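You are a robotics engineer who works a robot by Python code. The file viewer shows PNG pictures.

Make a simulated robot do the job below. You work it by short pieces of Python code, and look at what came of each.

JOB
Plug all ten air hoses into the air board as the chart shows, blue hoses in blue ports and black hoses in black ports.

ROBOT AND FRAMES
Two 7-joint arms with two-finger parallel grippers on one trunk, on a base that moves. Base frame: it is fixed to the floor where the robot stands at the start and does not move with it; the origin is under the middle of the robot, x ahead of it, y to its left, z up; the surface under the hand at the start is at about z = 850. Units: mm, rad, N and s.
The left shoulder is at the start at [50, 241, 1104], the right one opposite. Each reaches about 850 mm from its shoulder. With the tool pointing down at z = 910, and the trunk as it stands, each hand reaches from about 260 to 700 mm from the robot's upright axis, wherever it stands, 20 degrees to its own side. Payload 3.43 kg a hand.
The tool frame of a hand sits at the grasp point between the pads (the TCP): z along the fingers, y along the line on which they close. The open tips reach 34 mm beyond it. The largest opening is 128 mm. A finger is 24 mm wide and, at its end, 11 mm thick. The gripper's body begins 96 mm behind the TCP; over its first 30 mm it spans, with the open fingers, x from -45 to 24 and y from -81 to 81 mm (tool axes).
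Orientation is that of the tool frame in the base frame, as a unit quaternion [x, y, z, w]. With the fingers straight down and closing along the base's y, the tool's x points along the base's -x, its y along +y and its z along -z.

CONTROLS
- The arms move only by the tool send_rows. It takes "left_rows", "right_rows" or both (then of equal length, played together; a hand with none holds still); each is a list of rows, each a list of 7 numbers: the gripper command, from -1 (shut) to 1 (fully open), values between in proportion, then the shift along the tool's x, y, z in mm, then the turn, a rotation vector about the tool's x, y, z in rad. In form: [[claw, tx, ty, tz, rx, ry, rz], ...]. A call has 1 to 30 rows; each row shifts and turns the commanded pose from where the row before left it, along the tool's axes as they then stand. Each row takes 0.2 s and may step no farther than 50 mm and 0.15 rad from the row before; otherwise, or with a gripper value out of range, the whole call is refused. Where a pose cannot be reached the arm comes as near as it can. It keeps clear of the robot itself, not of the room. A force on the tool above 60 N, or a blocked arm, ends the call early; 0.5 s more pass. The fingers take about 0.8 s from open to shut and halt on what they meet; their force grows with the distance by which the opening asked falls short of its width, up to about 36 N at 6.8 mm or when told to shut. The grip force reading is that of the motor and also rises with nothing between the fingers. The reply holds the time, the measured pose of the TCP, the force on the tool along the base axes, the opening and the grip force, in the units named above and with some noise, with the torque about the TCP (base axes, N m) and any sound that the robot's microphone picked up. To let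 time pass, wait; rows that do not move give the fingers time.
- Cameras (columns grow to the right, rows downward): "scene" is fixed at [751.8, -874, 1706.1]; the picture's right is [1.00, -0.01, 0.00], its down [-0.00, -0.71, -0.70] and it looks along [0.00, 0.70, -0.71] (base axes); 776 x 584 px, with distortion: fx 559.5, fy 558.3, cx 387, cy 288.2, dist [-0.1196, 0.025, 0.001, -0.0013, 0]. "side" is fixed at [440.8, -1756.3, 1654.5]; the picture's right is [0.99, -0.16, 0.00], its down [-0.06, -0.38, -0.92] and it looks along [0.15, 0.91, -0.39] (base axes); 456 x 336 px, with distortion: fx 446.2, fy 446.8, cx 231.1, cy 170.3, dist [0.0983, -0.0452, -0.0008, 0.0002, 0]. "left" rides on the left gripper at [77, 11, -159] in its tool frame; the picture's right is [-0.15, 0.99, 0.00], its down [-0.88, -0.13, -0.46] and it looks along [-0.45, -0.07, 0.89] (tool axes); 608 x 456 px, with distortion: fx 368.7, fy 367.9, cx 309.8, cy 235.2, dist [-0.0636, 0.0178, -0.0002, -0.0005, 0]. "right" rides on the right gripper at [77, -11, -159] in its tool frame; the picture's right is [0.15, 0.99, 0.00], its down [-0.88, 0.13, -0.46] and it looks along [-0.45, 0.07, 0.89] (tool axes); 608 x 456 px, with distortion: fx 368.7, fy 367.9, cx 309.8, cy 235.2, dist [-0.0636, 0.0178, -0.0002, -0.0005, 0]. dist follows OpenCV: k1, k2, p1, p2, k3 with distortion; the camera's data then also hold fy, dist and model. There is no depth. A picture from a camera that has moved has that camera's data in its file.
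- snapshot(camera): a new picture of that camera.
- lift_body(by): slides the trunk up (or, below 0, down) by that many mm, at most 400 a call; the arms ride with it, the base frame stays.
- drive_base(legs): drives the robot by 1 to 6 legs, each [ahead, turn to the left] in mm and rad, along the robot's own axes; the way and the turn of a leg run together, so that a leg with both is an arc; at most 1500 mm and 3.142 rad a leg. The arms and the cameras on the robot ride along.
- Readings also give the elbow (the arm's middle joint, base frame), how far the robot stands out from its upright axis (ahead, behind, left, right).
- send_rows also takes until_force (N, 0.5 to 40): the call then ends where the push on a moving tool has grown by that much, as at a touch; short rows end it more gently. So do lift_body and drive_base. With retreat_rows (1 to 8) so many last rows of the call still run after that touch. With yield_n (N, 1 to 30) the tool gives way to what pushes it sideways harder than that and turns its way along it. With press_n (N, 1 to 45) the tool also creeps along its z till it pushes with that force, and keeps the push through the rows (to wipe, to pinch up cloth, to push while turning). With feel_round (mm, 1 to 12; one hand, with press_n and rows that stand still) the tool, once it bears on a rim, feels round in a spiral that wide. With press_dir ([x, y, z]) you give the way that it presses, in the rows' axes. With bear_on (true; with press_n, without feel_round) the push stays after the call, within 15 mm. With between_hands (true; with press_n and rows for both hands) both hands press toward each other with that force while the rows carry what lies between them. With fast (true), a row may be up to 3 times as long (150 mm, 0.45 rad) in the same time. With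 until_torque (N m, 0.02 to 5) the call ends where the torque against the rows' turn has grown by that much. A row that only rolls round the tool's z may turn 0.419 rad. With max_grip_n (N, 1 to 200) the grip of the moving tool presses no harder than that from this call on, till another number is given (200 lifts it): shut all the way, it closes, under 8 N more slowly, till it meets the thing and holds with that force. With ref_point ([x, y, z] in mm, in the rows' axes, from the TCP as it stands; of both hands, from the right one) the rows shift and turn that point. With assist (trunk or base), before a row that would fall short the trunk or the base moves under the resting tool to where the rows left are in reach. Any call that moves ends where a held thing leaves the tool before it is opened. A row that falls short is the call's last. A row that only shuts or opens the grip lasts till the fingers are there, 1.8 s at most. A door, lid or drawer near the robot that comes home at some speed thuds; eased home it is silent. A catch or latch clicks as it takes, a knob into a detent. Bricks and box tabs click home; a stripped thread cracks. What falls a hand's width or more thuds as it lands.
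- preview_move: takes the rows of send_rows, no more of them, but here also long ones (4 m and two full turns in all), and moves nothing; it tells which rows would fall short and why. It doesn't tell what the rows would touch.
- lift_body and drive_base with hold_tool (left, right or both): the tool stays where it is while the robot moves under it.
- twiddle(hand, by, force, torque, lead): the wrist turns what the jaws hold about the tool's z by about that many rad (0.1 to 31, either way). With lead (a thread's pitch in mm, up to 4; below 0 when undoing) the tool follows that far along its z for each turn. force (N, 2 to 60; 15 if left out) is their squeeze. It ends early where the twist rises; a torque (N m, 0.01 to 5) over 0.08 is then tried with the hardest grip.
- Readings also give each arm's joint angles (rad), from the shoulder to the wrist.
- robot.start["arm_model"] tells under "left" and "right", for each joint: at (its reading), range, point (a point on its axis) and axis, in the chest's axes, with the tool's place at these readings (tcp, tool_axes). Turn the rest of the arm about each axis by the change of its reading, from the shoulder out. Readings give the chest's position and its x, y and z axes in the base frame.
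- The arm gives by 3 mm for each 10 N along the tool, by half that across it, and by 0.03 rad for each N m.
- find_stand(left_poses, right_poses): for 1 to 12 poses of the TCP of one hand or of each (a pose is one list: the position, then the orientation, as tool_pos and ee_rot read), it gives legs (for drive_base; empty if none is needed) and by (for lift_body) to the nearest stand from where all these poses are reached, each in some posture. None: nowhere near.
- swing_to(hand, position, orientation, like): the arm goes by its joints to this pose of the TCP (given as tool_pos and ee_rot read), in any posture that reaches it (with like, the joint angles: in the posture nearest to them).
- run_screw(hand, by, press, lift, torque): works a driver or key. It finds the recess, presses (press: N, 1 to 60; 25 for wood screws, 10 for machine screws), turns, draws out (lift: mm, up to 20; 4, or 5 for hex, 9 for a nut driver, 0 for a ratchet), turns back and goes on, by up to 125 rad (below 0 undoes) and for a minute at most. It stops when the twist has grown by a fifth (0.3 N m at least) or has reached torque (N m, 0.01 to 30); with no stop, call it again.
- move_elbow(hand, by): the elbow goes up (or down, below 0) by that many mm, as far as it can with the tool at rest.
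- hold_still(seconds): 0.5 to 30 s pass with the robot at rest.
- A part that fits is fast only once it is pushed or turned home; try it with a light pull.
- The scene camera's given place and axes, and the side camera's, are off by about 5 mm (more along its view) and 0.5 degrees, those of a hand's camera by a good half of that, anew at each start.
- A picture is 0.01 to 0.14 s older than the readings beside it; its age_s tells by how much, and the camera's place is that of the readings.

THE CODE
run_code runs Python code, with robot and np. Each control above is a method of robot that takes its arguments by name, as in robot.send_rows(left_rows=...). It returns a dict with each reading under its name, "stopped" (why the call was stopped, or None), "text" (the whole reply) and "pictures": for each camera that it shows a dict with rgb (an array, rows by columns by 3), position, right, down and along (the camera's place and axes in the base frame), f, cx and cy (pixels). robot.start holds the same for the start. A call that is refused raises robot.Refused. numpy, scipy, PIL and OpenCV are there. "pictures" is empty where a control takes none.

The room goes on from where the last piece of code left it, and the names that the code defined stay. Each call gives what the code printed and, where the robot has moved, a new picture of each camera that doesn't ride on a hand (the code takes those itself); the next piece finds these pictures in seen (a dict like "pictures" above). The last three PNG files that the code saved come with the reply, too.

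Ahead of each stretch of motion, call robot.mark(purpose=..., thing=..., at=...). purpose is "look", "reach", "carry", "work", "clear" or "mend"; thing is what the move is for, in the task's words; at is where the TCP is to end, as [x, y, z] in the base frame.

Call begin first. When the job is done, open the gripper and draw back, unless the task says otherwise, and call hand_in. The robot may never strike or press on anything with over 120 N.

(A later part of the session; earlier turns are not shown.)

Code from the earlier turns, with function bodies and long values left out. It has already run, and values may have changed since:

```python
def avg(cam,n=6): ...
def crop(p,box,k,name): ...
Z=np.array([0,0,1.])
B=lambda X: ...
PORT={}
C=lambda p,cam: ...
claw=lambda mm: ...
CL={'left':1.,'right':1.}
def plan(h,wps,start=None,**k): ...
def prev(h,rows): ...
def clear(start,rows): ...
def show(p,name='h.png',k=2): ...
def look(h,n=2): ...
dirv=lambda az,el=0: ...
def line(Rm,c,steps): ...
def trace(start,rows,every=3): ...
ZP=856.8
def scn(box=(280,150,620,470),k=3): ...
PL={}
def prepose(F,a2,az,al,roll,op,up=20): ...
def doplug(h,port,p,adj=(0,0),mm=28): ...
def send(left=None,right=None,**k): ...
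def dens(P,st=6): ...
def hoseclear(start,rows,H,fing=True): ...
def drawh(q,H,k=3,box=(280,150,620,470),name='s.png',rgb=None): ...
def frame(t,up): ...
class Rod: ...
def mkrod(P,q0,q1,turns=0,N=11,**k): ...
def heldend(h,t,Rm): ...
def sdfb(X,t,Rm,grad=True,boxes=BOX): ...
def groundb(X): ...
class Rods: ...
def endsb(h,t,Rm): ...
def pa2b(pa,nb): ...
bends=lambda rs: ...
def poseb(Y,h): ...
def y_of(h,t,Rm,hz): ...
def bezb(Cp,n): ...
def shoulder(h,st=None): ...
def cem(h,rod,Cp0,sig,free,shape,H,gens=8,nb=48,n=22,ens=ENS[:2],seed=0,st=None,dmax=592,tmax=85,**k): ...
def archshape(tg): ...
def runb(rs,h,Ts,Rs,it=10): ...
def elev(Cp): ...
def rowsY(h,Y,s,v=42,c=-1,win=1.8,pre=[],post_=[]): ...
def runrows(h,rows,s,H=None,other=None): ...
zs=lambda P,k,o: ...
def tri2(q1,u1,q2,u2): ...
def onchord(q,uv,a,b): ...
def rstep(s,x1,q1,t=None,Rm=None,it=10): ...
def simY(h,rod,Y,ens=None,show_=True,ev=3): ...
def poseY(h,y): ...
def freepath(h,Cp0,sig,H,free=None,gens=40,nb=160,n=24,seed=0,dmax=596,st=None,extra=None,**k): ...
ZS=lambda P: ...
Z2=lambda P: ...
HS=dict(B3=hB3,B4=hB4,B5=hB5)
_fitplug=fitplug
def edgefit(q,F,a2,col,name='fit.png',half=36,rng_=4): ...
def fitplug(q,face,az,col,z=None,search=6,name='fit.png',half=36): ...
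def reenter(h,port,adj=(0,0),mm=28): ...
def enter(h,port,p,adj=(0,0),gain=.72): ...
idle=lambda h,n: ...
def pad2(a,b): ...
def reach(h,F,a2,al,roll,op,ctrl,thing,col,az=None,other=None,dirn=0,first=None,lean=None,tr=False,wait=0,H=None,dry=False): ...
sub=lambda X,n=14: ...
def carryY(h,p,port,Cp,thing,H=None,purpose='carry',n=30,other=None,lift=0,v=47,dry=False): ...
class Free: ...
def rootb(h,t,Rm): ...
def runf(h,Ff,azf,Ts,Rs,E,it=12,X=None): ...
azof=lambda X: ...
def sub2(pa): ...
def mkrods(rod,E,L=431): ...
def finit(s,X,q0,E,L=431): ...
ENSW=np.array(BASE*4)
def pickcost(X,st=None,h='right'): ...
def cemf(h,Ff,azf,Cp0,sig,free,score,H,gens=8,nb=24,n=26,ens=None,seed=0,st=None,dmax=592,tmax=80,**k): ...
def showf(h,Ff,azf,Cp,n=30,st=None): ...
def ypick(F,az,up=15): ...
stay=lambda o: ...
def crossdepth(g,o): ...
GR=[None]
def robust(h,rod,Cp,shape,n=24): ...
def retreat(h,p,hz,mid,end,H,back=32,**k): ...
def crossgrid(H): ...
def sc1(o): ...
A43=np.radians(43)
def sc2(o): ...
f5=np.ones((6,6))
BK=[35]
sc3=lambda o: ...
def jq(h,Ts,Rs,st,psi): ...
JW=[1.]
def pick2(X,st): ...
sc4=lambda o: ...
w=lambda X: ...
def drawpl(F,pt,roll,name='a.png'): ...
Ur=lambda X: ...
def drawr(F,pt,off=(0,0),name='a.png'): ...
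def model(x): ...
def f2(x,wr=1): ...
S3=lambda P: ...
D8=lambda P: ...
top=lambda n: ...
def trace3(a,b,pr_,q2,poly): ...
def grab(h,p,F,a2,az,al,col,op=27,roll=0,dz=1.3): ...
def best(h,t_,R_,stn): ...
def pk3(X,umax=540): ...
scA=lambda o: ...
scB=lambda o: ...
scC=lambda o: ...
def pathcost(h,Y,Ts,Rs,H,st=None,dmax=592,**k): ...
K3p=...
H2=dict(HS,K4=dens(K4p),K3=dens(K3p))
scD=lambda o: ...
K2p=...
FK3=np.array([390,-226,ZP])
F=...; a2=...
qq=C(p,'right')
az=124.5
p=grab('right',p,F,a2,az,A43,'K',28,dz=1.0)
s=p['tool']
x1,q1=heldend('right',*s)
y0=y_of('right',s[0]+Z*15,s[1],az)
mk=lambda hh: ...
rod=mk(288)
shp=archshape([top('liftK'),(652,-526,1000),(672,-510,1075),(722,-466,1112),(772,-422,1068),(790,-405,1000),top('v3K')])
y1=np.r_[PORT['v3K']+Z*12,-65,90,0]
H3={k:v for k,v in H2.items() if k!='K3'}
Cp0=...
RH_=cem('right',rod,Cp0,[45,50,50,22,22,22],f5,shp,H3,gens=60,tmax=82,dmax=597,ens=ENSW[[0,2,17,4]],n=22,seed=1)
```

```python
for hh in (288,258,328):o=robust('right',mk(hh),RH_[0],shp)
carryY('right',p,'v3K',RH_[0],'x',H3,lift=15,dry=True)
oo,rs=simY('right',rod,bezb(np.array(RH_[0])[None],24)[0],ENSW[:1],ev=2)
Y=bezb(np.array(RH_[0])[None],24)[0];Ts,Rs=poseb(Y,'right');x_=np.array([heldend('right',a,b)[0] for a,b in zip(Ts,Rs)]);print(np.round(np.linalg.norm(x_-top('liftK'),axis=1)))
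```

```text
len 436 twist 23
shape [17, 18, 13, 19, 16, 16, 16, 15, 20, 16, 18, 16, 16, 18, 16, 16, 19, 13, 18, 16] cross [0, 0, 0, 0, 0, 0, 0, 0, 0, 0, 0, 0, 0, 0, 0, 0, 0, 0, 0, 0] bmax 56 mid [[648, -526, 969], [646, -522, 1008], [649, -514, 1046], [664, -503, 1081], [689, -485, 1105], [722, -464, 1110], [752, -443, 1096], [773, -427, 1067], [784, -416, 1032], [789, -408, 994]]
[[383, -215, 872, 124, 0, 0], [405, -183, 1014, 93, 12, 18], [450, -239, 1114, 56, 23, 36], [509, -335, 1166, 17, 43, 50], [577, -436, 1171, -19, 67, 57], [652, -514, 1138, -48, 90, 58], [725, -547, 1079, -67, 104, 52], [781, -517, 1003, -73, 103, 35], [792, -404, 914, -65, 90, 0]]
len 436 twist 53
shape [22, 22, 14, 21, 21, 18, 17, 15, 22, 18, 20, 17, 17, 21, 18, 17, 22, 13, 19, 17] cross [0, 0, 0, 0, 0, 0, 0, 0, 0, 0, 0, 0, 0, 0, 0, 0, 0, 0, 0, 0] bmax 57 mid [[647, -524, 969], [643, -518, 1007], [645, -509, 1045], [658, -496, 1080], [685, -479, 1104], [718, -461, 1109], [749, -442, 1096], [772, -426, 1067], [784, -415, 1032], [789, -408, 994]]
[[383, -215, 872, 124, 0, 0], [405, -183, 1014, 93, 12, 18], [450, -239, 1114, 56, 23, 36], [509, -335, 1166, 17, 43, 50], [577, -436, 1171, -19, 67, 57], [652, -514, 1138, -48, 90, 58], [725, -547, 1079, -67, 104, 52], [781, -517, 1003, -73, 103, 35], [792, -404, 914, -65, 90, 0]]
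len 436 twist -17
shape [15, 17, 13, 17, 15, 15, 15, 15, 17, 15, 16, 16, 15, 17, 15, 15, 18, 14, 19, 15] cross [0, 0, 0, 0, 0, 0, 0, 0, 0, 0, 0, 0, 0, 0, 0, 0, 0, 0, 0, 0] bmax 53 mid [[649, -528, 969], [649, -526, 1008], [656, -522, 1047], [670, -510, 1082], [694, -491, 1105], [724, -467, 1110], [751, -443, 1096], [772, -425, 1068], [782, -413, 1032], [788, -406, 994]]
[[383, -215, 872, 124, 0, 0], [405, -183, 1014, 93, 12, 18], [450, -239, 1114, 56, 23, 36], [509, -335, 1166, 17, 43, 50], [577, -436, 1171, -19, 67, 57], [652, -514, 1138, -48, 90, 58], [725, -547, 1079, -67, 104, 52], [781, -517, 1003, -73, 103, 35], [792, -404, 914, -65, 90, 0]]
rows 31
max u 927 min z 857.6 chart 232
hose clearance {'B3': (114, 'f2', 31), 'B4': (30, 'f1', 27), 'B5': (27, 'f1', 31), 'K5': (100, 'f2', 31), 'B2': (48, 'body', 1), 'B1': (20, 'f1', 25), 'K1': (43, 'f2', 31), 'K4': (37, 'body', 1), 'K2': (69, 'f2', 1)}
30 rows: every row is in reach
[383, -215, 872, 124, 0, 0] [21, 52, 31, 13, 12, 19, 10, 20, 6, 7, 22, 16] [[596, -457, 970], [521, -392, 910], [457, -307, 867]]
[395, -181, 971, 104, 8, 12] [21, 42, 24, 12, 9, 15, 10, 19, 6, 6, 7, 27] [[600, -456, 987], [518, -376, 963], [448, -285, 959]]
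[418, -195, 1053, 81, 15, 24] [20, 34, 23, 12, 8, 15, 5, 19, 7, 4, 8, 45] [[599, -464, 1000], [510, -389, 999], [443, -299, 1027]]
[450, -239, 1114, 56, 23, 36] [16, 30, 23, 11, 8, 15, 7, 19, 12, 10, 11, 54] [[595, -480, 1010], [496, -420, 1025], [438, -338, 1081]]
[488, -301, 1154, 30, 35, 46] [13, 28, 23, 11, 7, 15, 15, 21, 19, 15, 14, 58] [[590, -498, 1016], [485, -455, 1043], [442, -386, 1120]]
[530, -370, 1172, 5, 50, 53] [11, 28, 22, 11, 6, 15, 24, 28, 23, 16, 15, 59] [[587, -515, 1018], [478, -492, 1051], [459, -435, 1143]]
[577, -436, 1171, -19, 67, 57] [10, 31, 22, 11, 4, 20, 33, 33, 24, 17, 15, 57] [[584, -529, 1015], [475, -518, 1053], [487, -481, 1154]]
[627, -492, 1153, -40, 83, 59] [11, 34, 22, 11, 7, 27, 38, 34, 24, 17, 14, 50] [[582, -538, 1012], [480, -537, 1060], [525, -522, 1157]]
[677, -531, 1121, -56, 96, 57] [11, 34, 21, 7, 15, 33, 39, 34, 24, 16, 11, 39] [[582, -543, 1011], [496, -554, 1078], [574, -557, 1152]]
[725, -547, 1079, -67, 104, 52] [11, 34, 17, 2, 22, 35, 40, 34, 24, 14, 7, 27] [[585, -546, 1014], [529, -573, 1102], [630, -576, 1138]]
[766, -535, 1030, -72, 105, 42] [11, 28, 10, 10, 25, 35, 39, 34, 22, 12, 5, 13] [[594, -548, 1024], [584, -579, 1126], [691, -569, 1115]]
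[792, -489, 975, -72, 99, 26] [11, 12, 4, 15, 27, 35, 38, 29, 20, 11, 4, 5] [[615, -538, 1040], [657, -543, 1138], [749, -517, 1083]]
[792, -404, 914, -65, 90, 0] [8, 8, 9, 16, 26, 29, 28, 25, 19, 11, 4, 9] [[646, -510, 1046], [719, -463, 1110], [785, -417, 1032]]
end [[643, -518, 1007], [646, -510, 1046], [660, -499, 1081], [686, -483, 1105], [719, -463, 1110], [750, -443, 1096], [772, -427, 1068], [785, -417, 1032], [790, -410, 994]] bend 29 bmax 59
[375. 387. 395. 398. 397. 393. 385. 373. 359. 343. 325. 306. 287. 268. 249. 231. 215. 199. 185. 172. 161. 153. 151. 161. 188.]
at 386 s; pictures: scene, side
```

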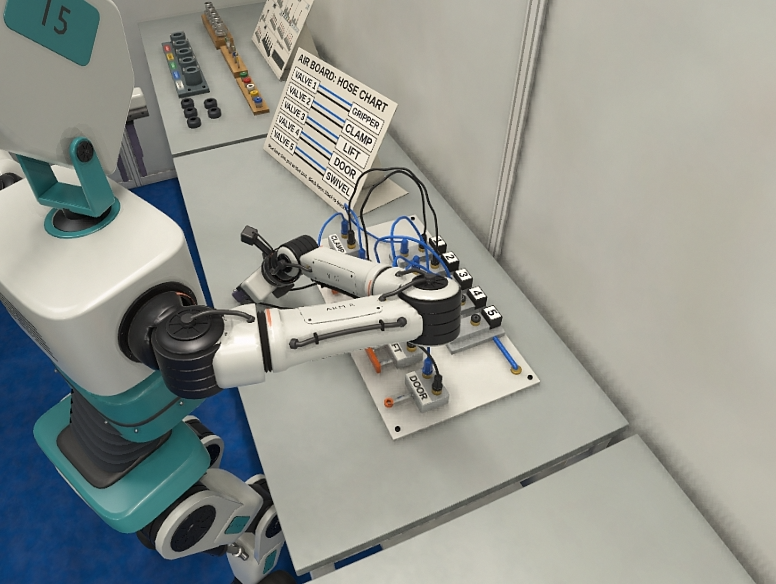

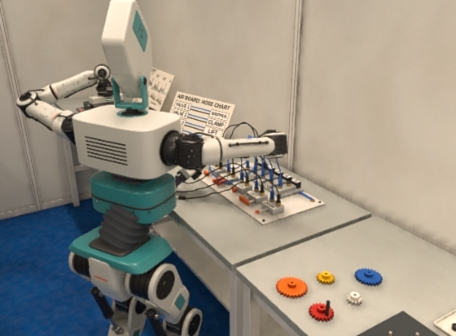

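```python
p=carryY('right',p,'v3K',RH_[0],'black air hose (lift to valve 3)',H3,lift=15)
q=scn()
```

```text
rows 31
max u 927 min z 857.6 chart 232
hose clearance {'B3': (114, 'f2', 31), 'B4': (30, 'f1', 27), 'B5': (27, 'f1', 31), 'K5': (100, 'f2', 31), 'B2': (48, 'body', 1), 'B1': (20, 'f1', 25), 'K1': (43, 'f2', 31), 'K4': (37, 'body', 1), 'K2': (69, 'f2', 1)}
30 rows: every row is in reach
t 393.0 ['stops so far: 1']
   right [ 805.9 -426.   956.9] F [-0.1 -0.1 -0.3] open 14.5 q [1.66, 0.77, -2.04, 0.77, -0.4, 1.41, 1.4] elb [ 606.4 -691.  1182.5]
pnp [-1.5 -0.6 -1.   0.3  0.1  0.6] [('v3K', 0.1), ('v4K', 0.1), ('v5K', 0.1)]
port seen-model [0.1 0.  0. ] score 32 tip-port(model) [1.3 0.  9.9] axis [   0.5   -0.9 -100. ]
at 393 s; pictures: scene, side, h.png, s.png
```

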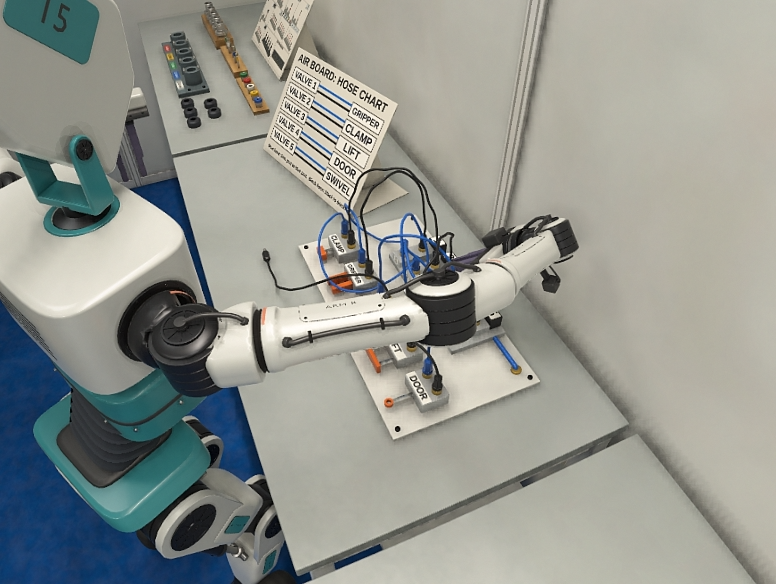

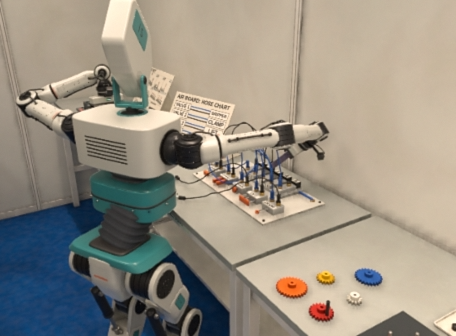

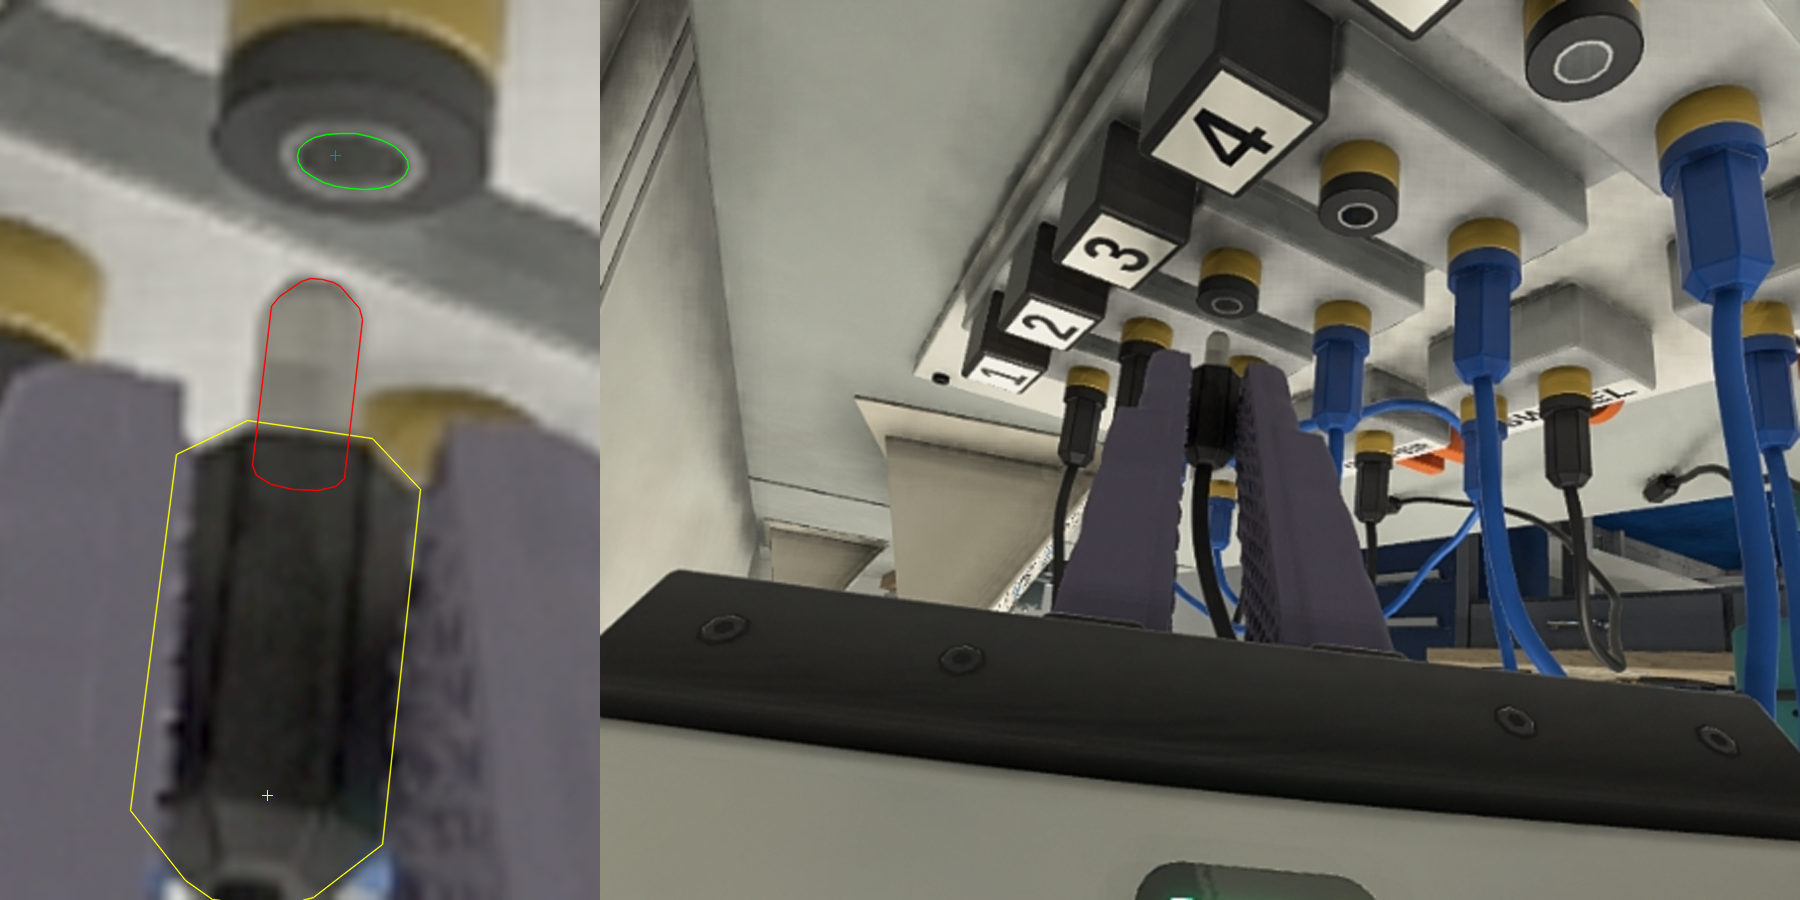

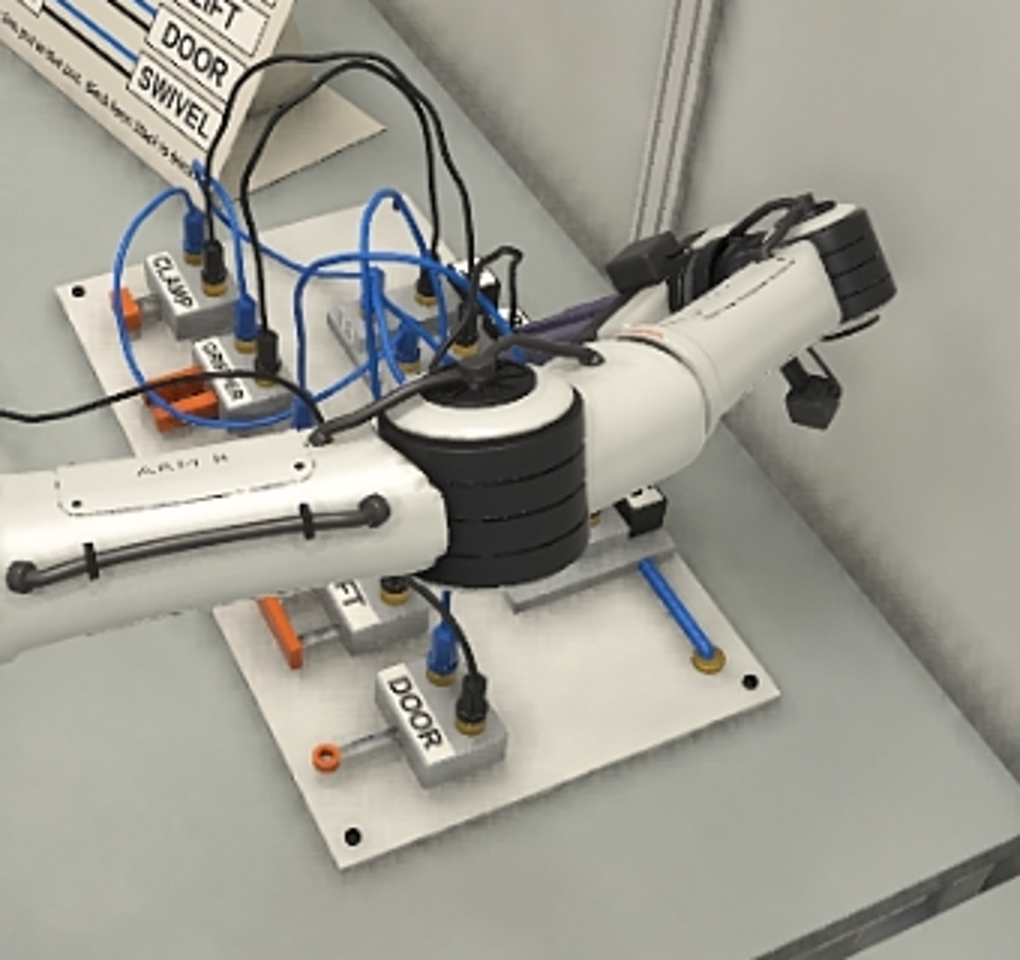

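```python
ok=doplug('right','v3K',p,adj=(-.3,0),mm=22);print(ok)
p=look('right');show(p);q=scn();sd=avg('side',4);qd=C(sd,'side');crop(sd,(195,110,315,210),8,'a.png')
```

```text
t 394.7 ['stops so far: 1']
   right [ 804.4 -426.8  941. ] F [ 1.1 -2.8  4. ] open 14.5 q [1.63, 0.77, -2.04, 0.78, -0.4, 1.39, 1.38] elb [ 605.3 -689.5 1178.2]
tip-port [ 1.2  0.  -4.7]
t 396.3 ['heard: snap', 'stops so far: 1']
   right [ 804.7 -426.1  932.6] F [-0.2 -6.  18.2] open 14.5 q [1.59, 0.75, -2.02, 0.73, -0.38, 1.4, 1.35] elb [ 608.7 -685.1 1165.9]
tip-port [  0.8   0.7 -13. ] heard snap
pnp [-0.8 -0.4 -0.3  0.   0.1  0. ] [('v4K', 0.1), ('v5K', 0.0)]
face-port [-0.2  0.3 -0.7]
t 397.0 ['stops so far: 1']
   right [ 804.7 -425.9  932.8] F [ 2.9 -1.7 -5.1] open 14.5 q [1.61, 0.77, -2.03, 0.77, -0.41, 1.38, 1.38] elb [ 607.1 -689.4 1166.5]
pull -5.1 tip-port [  1.2   0.6 -13.2]
t 398.6 ['stops so far: 1']
   right [ 804.8 -425.9  933. ] F [-0.7  0.9 -0.4] open 22.4 q [1.61, 0.76, -2.03, 0.76, -0.41, 1.38, 1.38] elb [ 606.9 -687.3 1170.4]
True
at 399 s; pictures: scene, side, h.png, s.png, a.png
```

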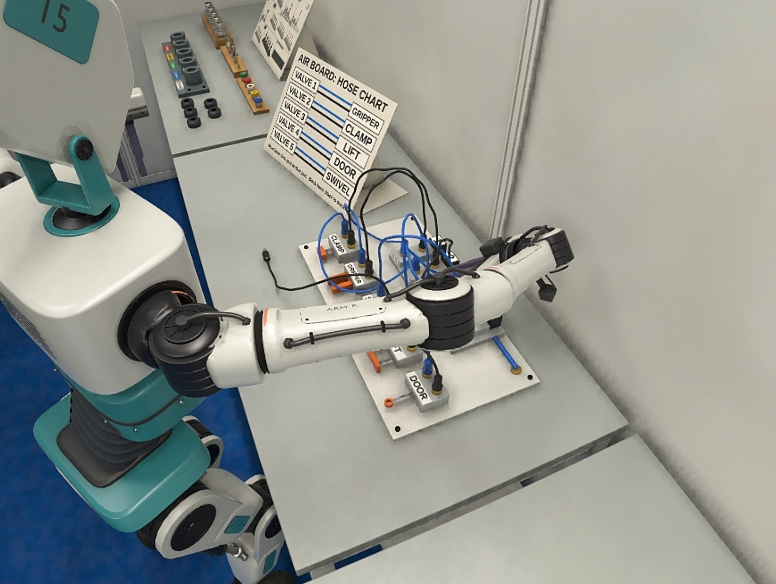

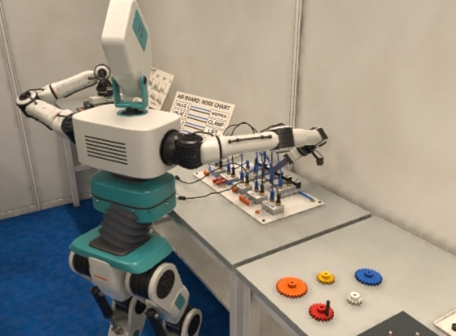

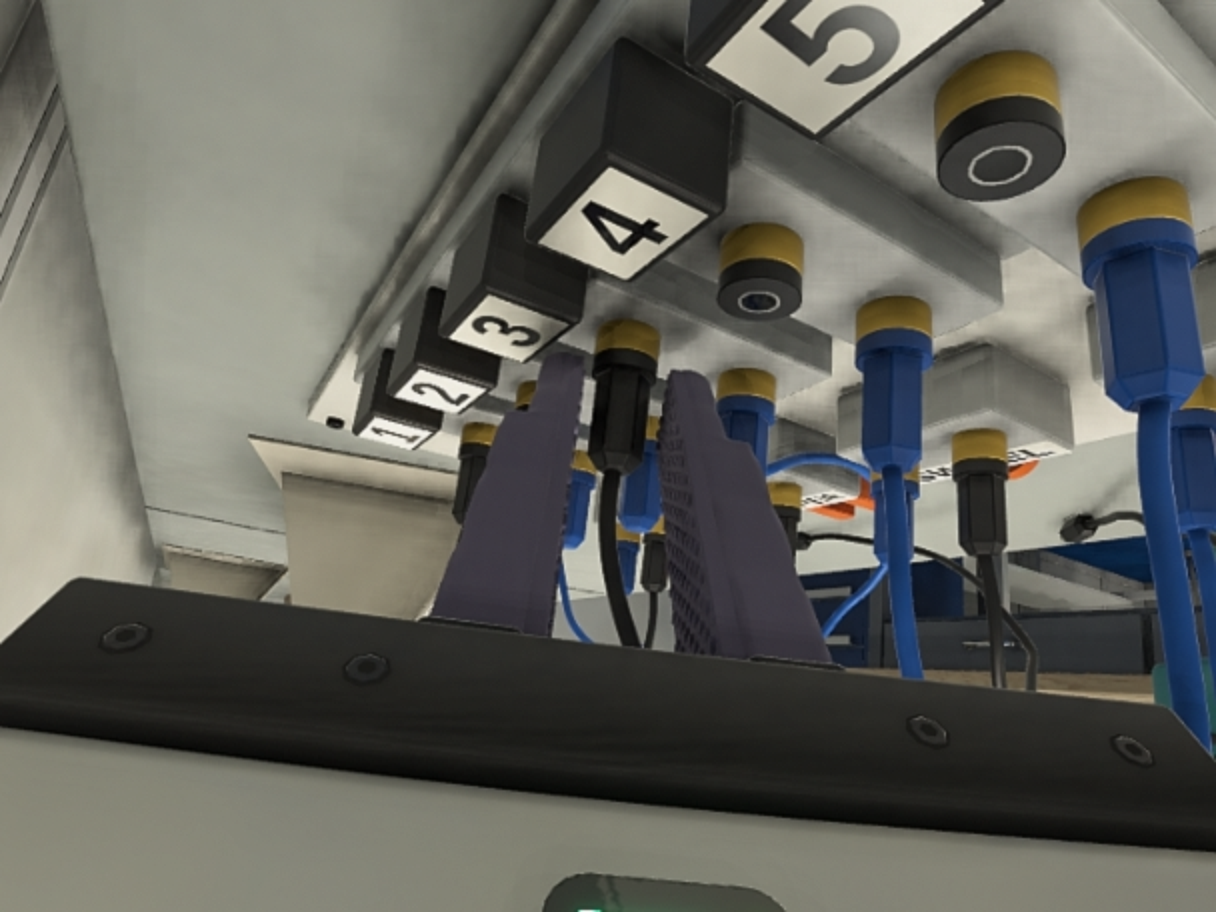

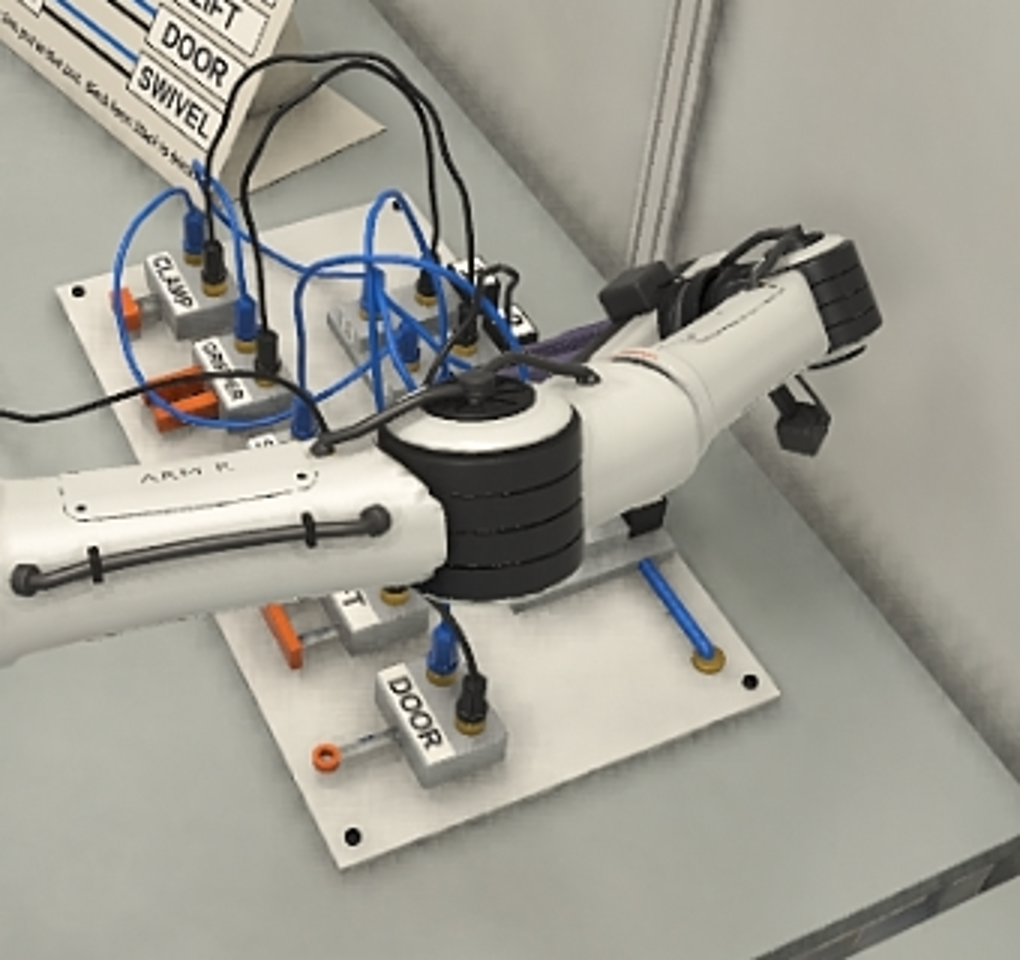

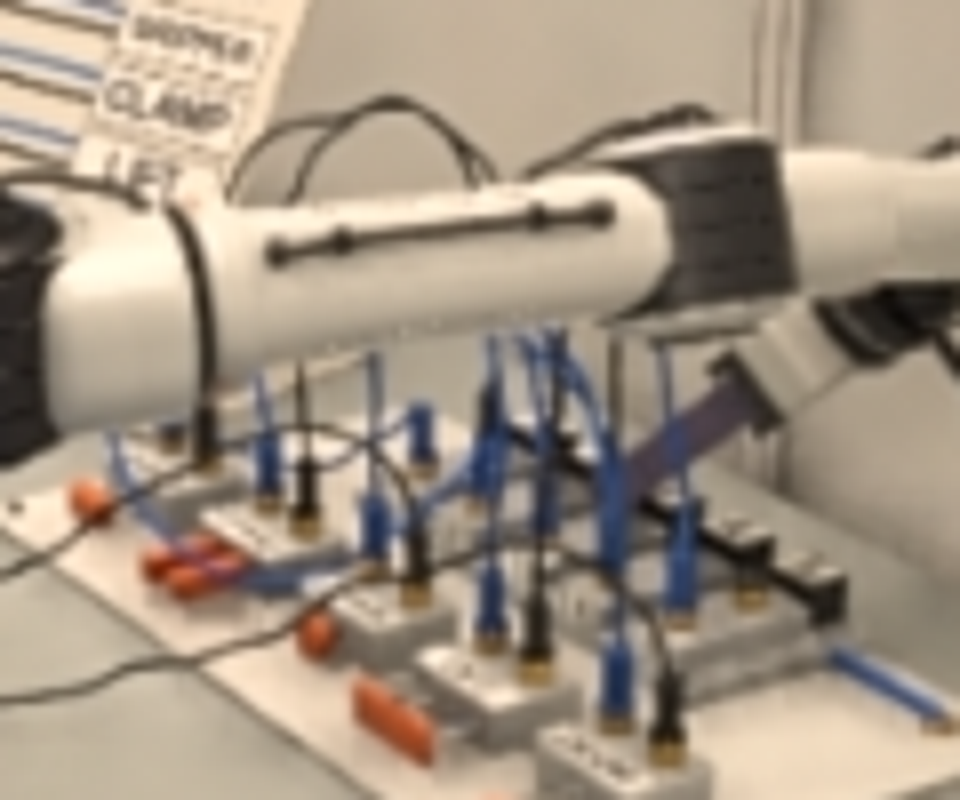

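```python
HS['K3']=dens([top('liftK'),[653,-526,969],[657,-522,1008],[665,-514,1046],[680,-503,1081],[705,-486,1104],[735,-465,1106],[762,-443,1090],[780,-425,1062],[789,-411,1028],[792,-405,992],top('v3K')])
for k,du in (('B5',28),('B4',38),('B1',10)):
    X=HS[k];HS[k]=X+np.clip((X[:,2:]-950)/130,0,1)*np.array([du,4,0])
H2=dict(HS,K4=H2['K4'],K2=H2['K2'])
def onward(h,p,hz,mid,F,a2,al,H,back=34,op=28,**k):
    s=p['tool'];A_=(s[0]-s[1][:,2]*back+Z*6,s[1]);ya=y_of(h,*A_,hz);gp,gR,pre=prepose(F,a2,a2,al,0,op);ye=y_of(h,pre+Z*18,gR,a2)
    Cr=freepath(h,[ya]+list(mid)+[ye],[30,30,35,15,15,15],H,fw=26,gens=50,mg=40,n=30,**k);Ts,Rs=poseb(bezb(Cr[None],22)[0],h)
    wps=[(A_[0],A_[1],CL[h],24)]+[(a,b,CL[h]+(claw(op)-CL[h])*np.clip((i-4)/8,0,1),45) for i,(a,b) in enumerate(zip(Ts[1:],Rs[1:]))]+[(pre,gR,claw(op),20)]
    rows=plan(h,wps,start=s,win=1.8,wmax=.148);print(len(rows));clear(s,rows);hoseclear(s,rows,H);trace(s,rows,4)
    return rows,gp,'every row is in reach' in prev(h,rows+line(gR,claw(op),[gp-pre]))['text']
FK2=np.array([392,-316,ZP]);BK[0]=20;JW[0]=0
rowsR,gp,ok=onward('right',p,-65,[[850,-500,1100,-50,70,0],[740,-520,1330,0,40,0],[480,-420,1250,70,25,0],[390,-330,1050,120,10,0]],FK2,128,A43,H2)
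```

```text
cost 19 {'rows': 16.8, 'smooth': 2.0} [[803, -425, 918, -65, 89, 0], [863, -568, 1141, -42, 58, 31], [728, -514, 1233, 13, 40, 18], [601, -432, 1164, 60, 20, 19], [492, -356, 1046, 96, 8, 17], [388, -312, 902, 128, 0, 0]]
29
max u 940 min z 877.1 chart 252
hose clearance {'B3': (117, 'f2', 1), 'B4': (36, 'f1', 3), 'B5': (21, 'f1', 1), 'K5': (100, 'f2', 1), 'B2': (64, 'f1', 1), 'B1': (33, 'body', 1), 'K1': (46, 'f2', 1), 'K3': (7, 'f1', 1), 'K4': (78, 'f1', 29), 'K2': (21, 'f1', 29)}
   4 tip [ 809.4 -454.6  990.1] wrist [ 878.1 -610.8 1199.4]
   8 tip [ 786.5 -502.  1107.8] wrist [ 820.6 -612.1 1352. ]
   12 tip [ 721.6 -500.  1160. ] wrist [ 734.1 -591.5 1413.7]
   16 tip [ 641.1 -470.  1154.2] wrist [ 645.6 -573.1 1403.7]
   20 tip [ 555.9 -423.2 1099.3] wrist [ 581.9 -553.5 1334.4]
   24 tip [ 469.  -368.1 1001.4] wrist [ 542.8 -513.9 1216.4]
   28 tip [ 401.2 -327.7  890.8] wrist [ 514.5 -472.8 1088.3]
30 rows: every row is in reach
at 399 s; pictures: scene, side
```

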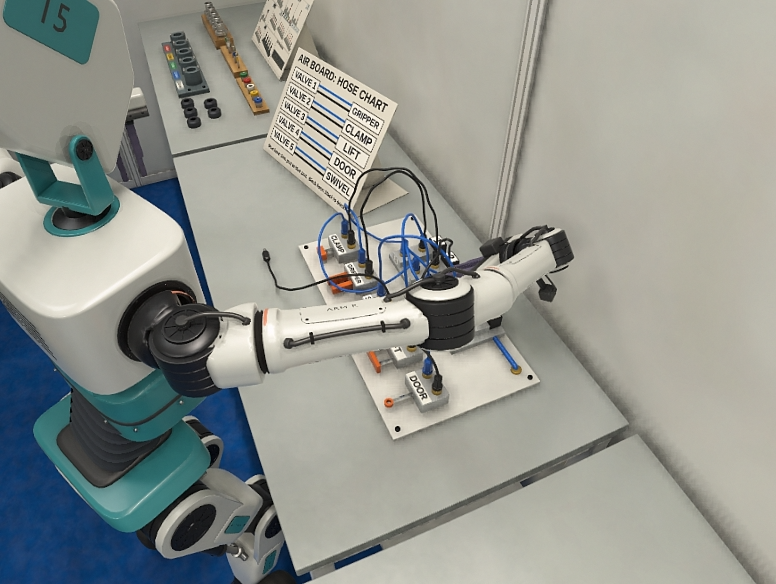

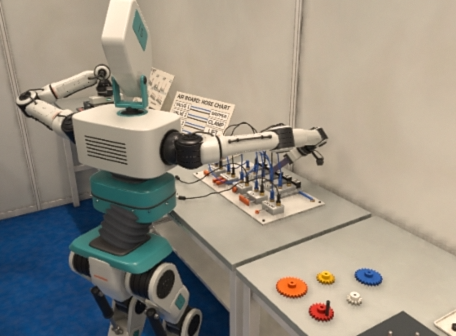

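```python
robot.mark(purpose='reach',thing='loose plug of the black air hose (door)',at=B(gp).tolist())
r=send(right=rowsR);p=look('right');F,a2=fitplug(C(p,'right'),FK2,128,'K');show(p);q=scn()
```

```text
t 404.8 ['stops so far: 1']
   right [ 416.7 -347.8  914.3] F [ 0.2 -0.4  0. ] open 27.5 q [1.7, 0.98, -2.06, 2.35, -1.35, 0.57, -0.64] elb [ 585.4 -750.8 1183.9]
plug face [ 394.9 -319.9  856.8] az 131.7 score 876
edge fit [ 393.6 -318.1  856.8] az 131.3 score 0.74
at 405 s; pictures: scene, side, fit.png, h.png, s.png
```

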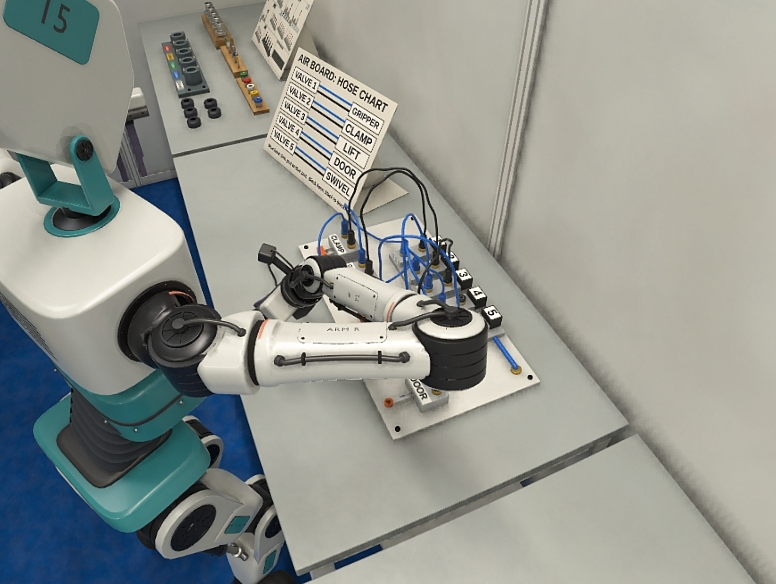

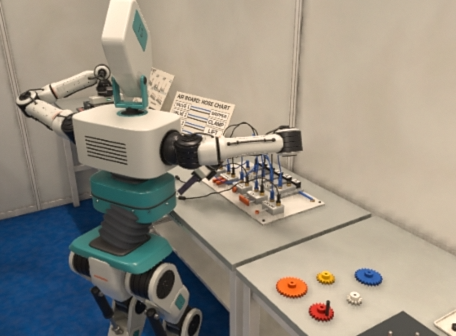

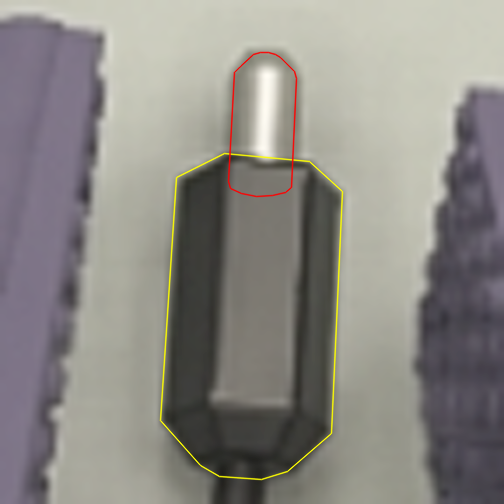

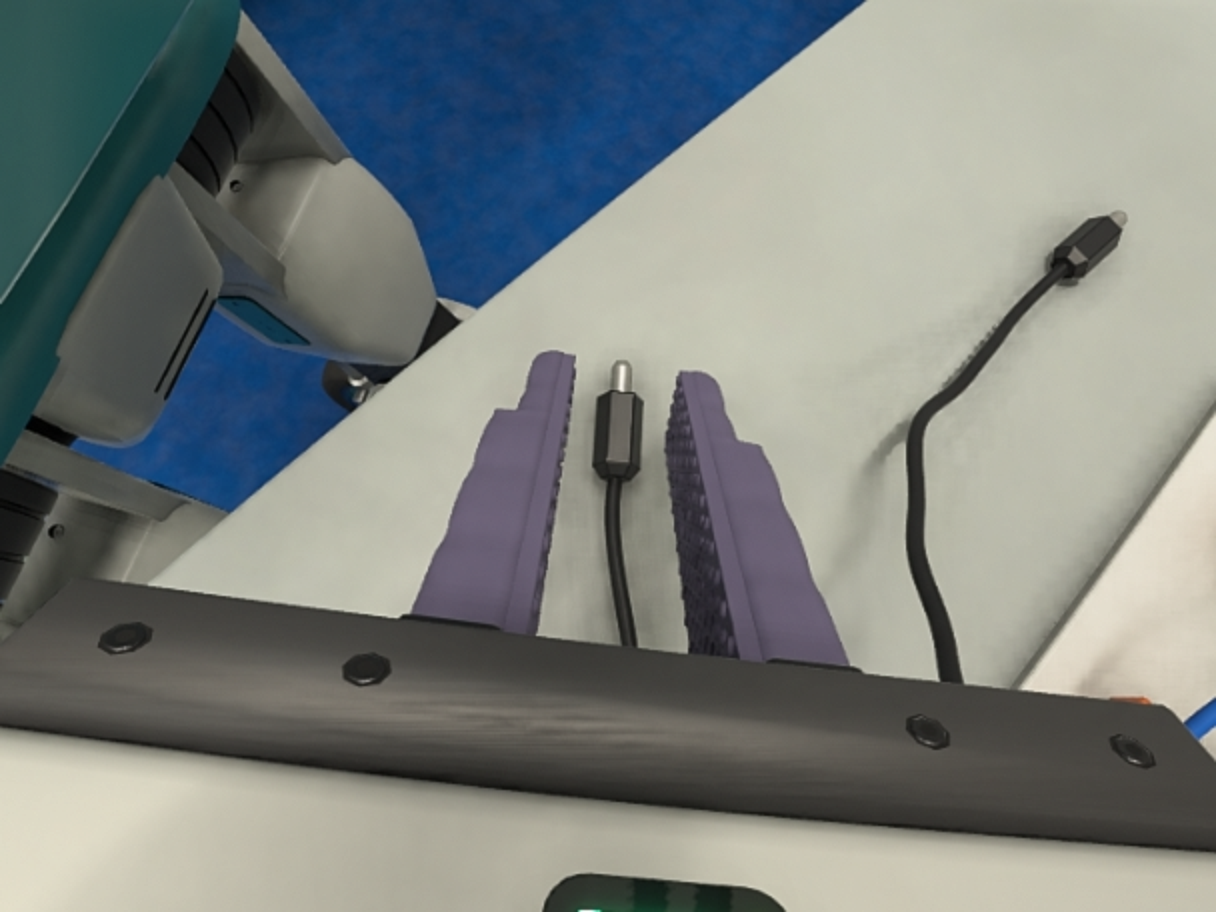

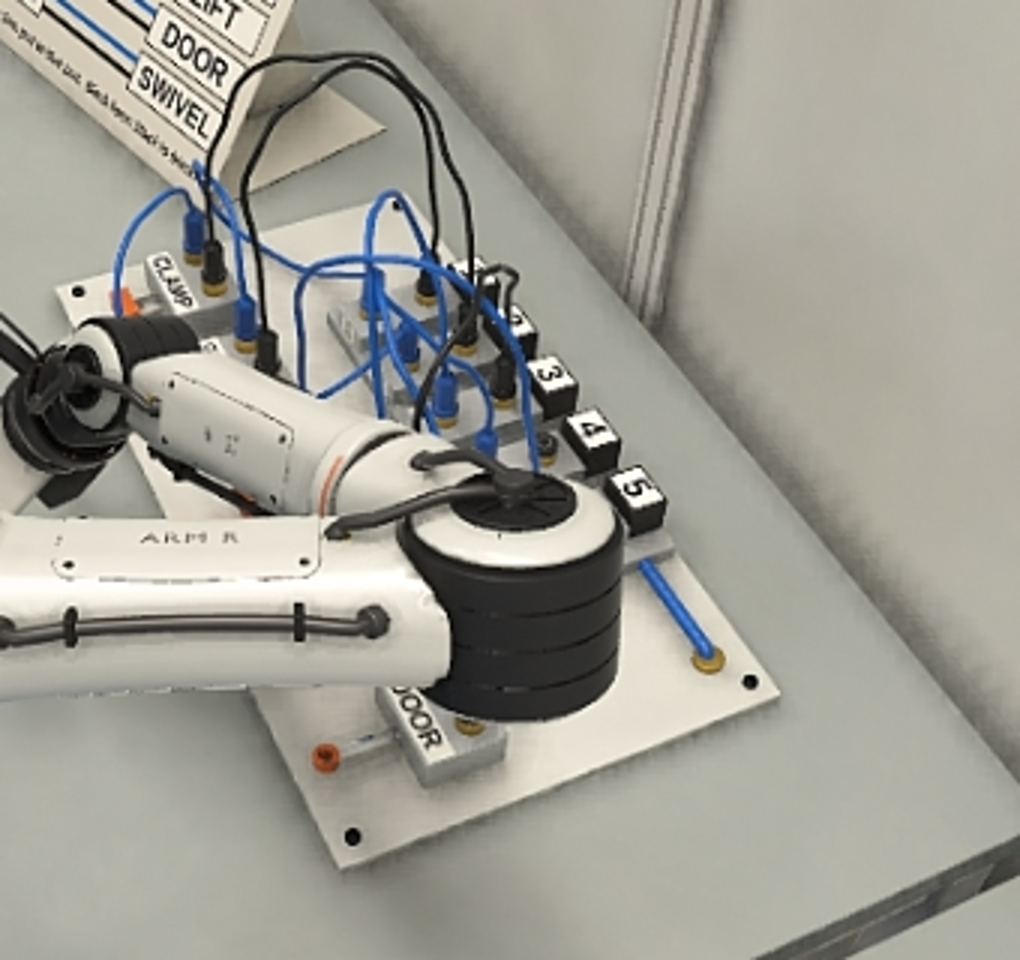

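```python
az=130
p=grab('right',p,F,a2,az,A43,'K',28,dz=1.0)
q=scn();drawh(q,[HS[k] for k in ('K3','B1','B5','B4')],k=5,box=(360,195,500,345),name='s.png')
sd=avg('side',6);qd=C(sd,'side');drawh(qd,[HS[k] for k in ('K3','B1','B5','B4')],k=10,box=(220,120,310,205),name='a.png')
```

```text
max u 572 min z 848.8 chart 237
5 rows: every row is in reach
t 406.8 ['stops so far: 1']
   right [ 413.8 -341.7  883.5] F [-0.2  0.3  0. ] open 14.9 q [1.61, 0.91, -2.08, 2.28, -1.38, 0.53, -0.7] elb [ 592.3 -731.3 1171. ]
corner [ 404.  -330.6  850.5] flat False hgt seen 6.3
held: hgt 6.5 slide -0.0 edge 6.9
at 407 s; pictures: scene, side, fit.png, s.png, a.png
```

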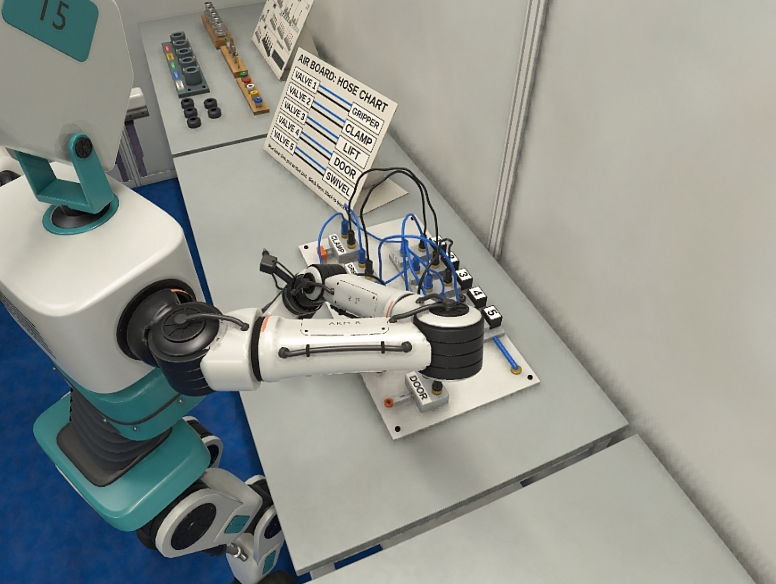

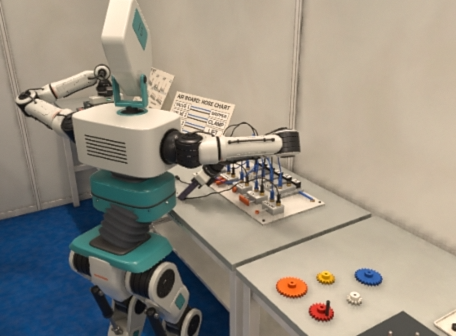

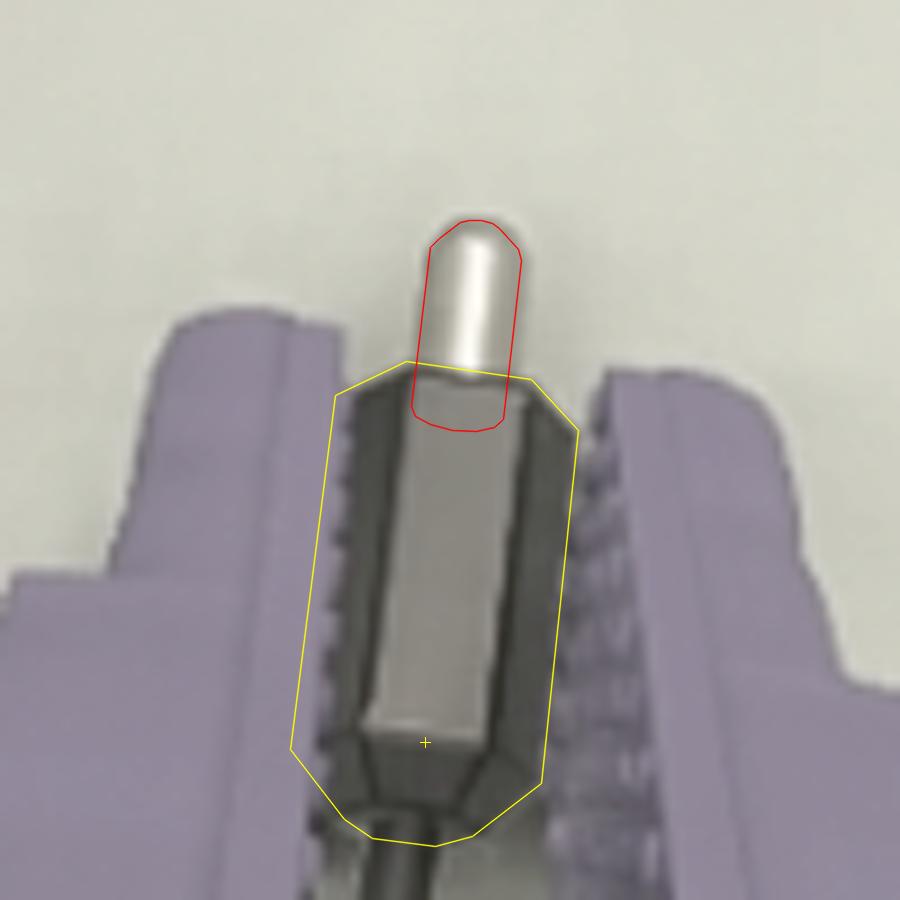

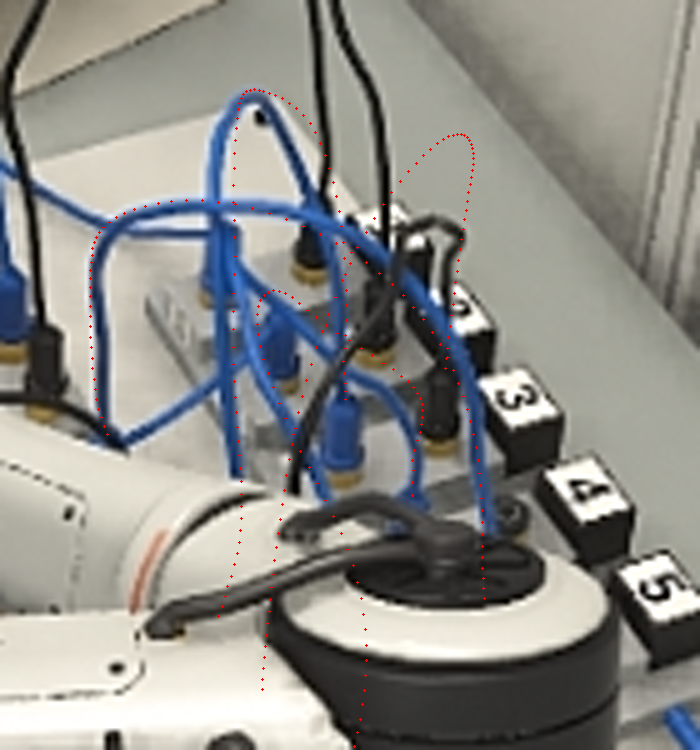

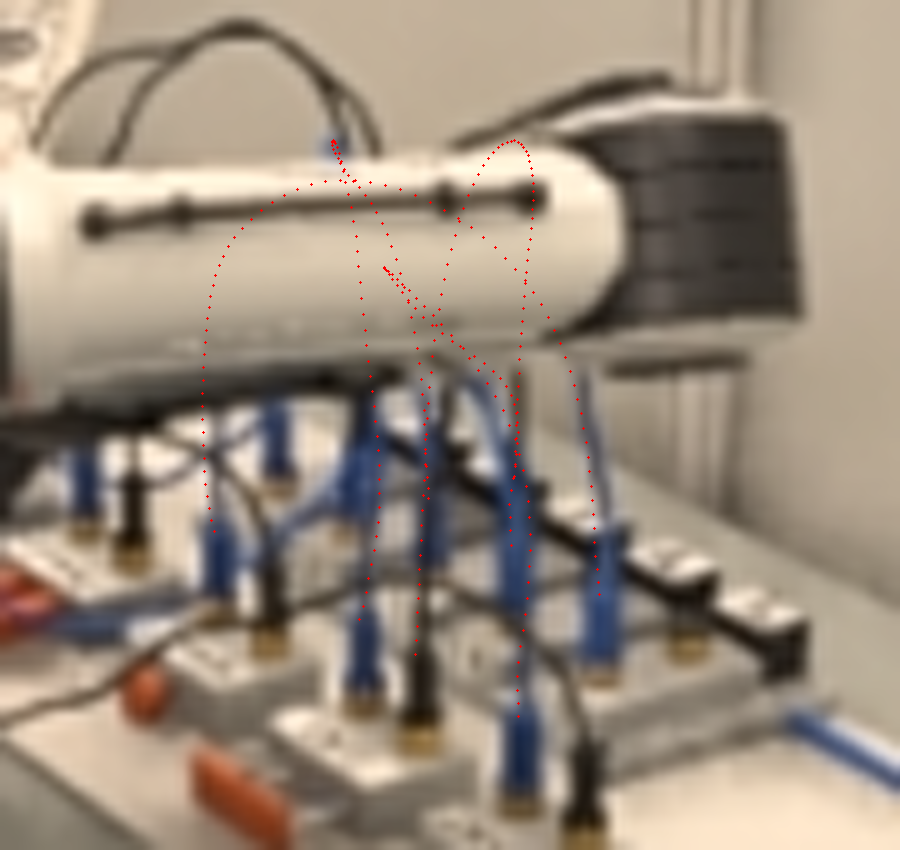

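```python
X=HS['K3'];HS['K3']=X+np.clip((X[:,2:]-950)/140,0,1)*np.array([2,-34,-8])
for k,du in (('B5',-7),('B4',-12)):X=HS[k];HS[k]=X+np.clip((X[:,2:]-950)/130,0,1)*np.array([du,0,0])
H3=dict(HS,K4=H2['K4'])
s=p['tool'];x1,q1=heldend('right',*s);y0=y_of('right',s[0]+Z*15,s[1],az);print(x1,y0)
mk=lambda hh:mkrod(np.r_[K2p[:-1],[x1]],frame(Z,dirv(hh)),q1)
mk(206);rod=mk(286)
GR[0]=crossgrid({k:HS[k] for k in ('K5','K1','B5')})
shp=archshape([top('doorK'),(655,-628,1000),(680,-603,1072),(728,-552,1103),(772,-497,1066),(790,-467,1000),top('v4K')])
y1=np.r_[PORT['v4K']+Z*12,-65,90,0];BK[0]=55;JW[0]=0
Cp0=np.array(RH_[0]);Cp0[1:5,1]-=[90,90,80,60];Cp0[0]=y0;Cp0[-1]=y1;Cp0[1,0]+=20
RI=cem('right',rod,Cp0,[40,45,45,20,20,20],f5,shp,H3,gens=60,tmax=78,dmax=597,ens=ENSW[[0,2,17,4]],n=22,seed=1)
```

```text
[ 411.2 -339.3  857. ] [ 384.7 -307.9  872.2  130.2   -0.2   -0.2]
len 437 twist 82
len 437 twist 2
gens 37 cost 38 {'rows': 20.7, 'shape': 17.3} [9, 9, 9, 19, 28, 28, 25, 21, 15, 7, 2, 22] 80s
[[385, -308, 872, 130, 0, 0], [453, -78, 1094, 67, 32, 44], [544, -503, 1171, -40, 32, 56], [640, -750, 1025, -85, 133, 42], [810, -815, 1044, -85, 91, 87], [792, -462, 914, -65, 90, 0]]
end [[652, -630, 930], [646, -627, 969], [643, -617, 1007], [645, -607, 1044], [660, -594, 1078], [688, -576, 1099], [720, -553, 1101], [747, -529, 1086], [766, -507, 1060], [778, -490, 1027], [786, -475, 991], [792, -462, 955]]
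at 407 s; pictures: none, as the robot has not moved
```

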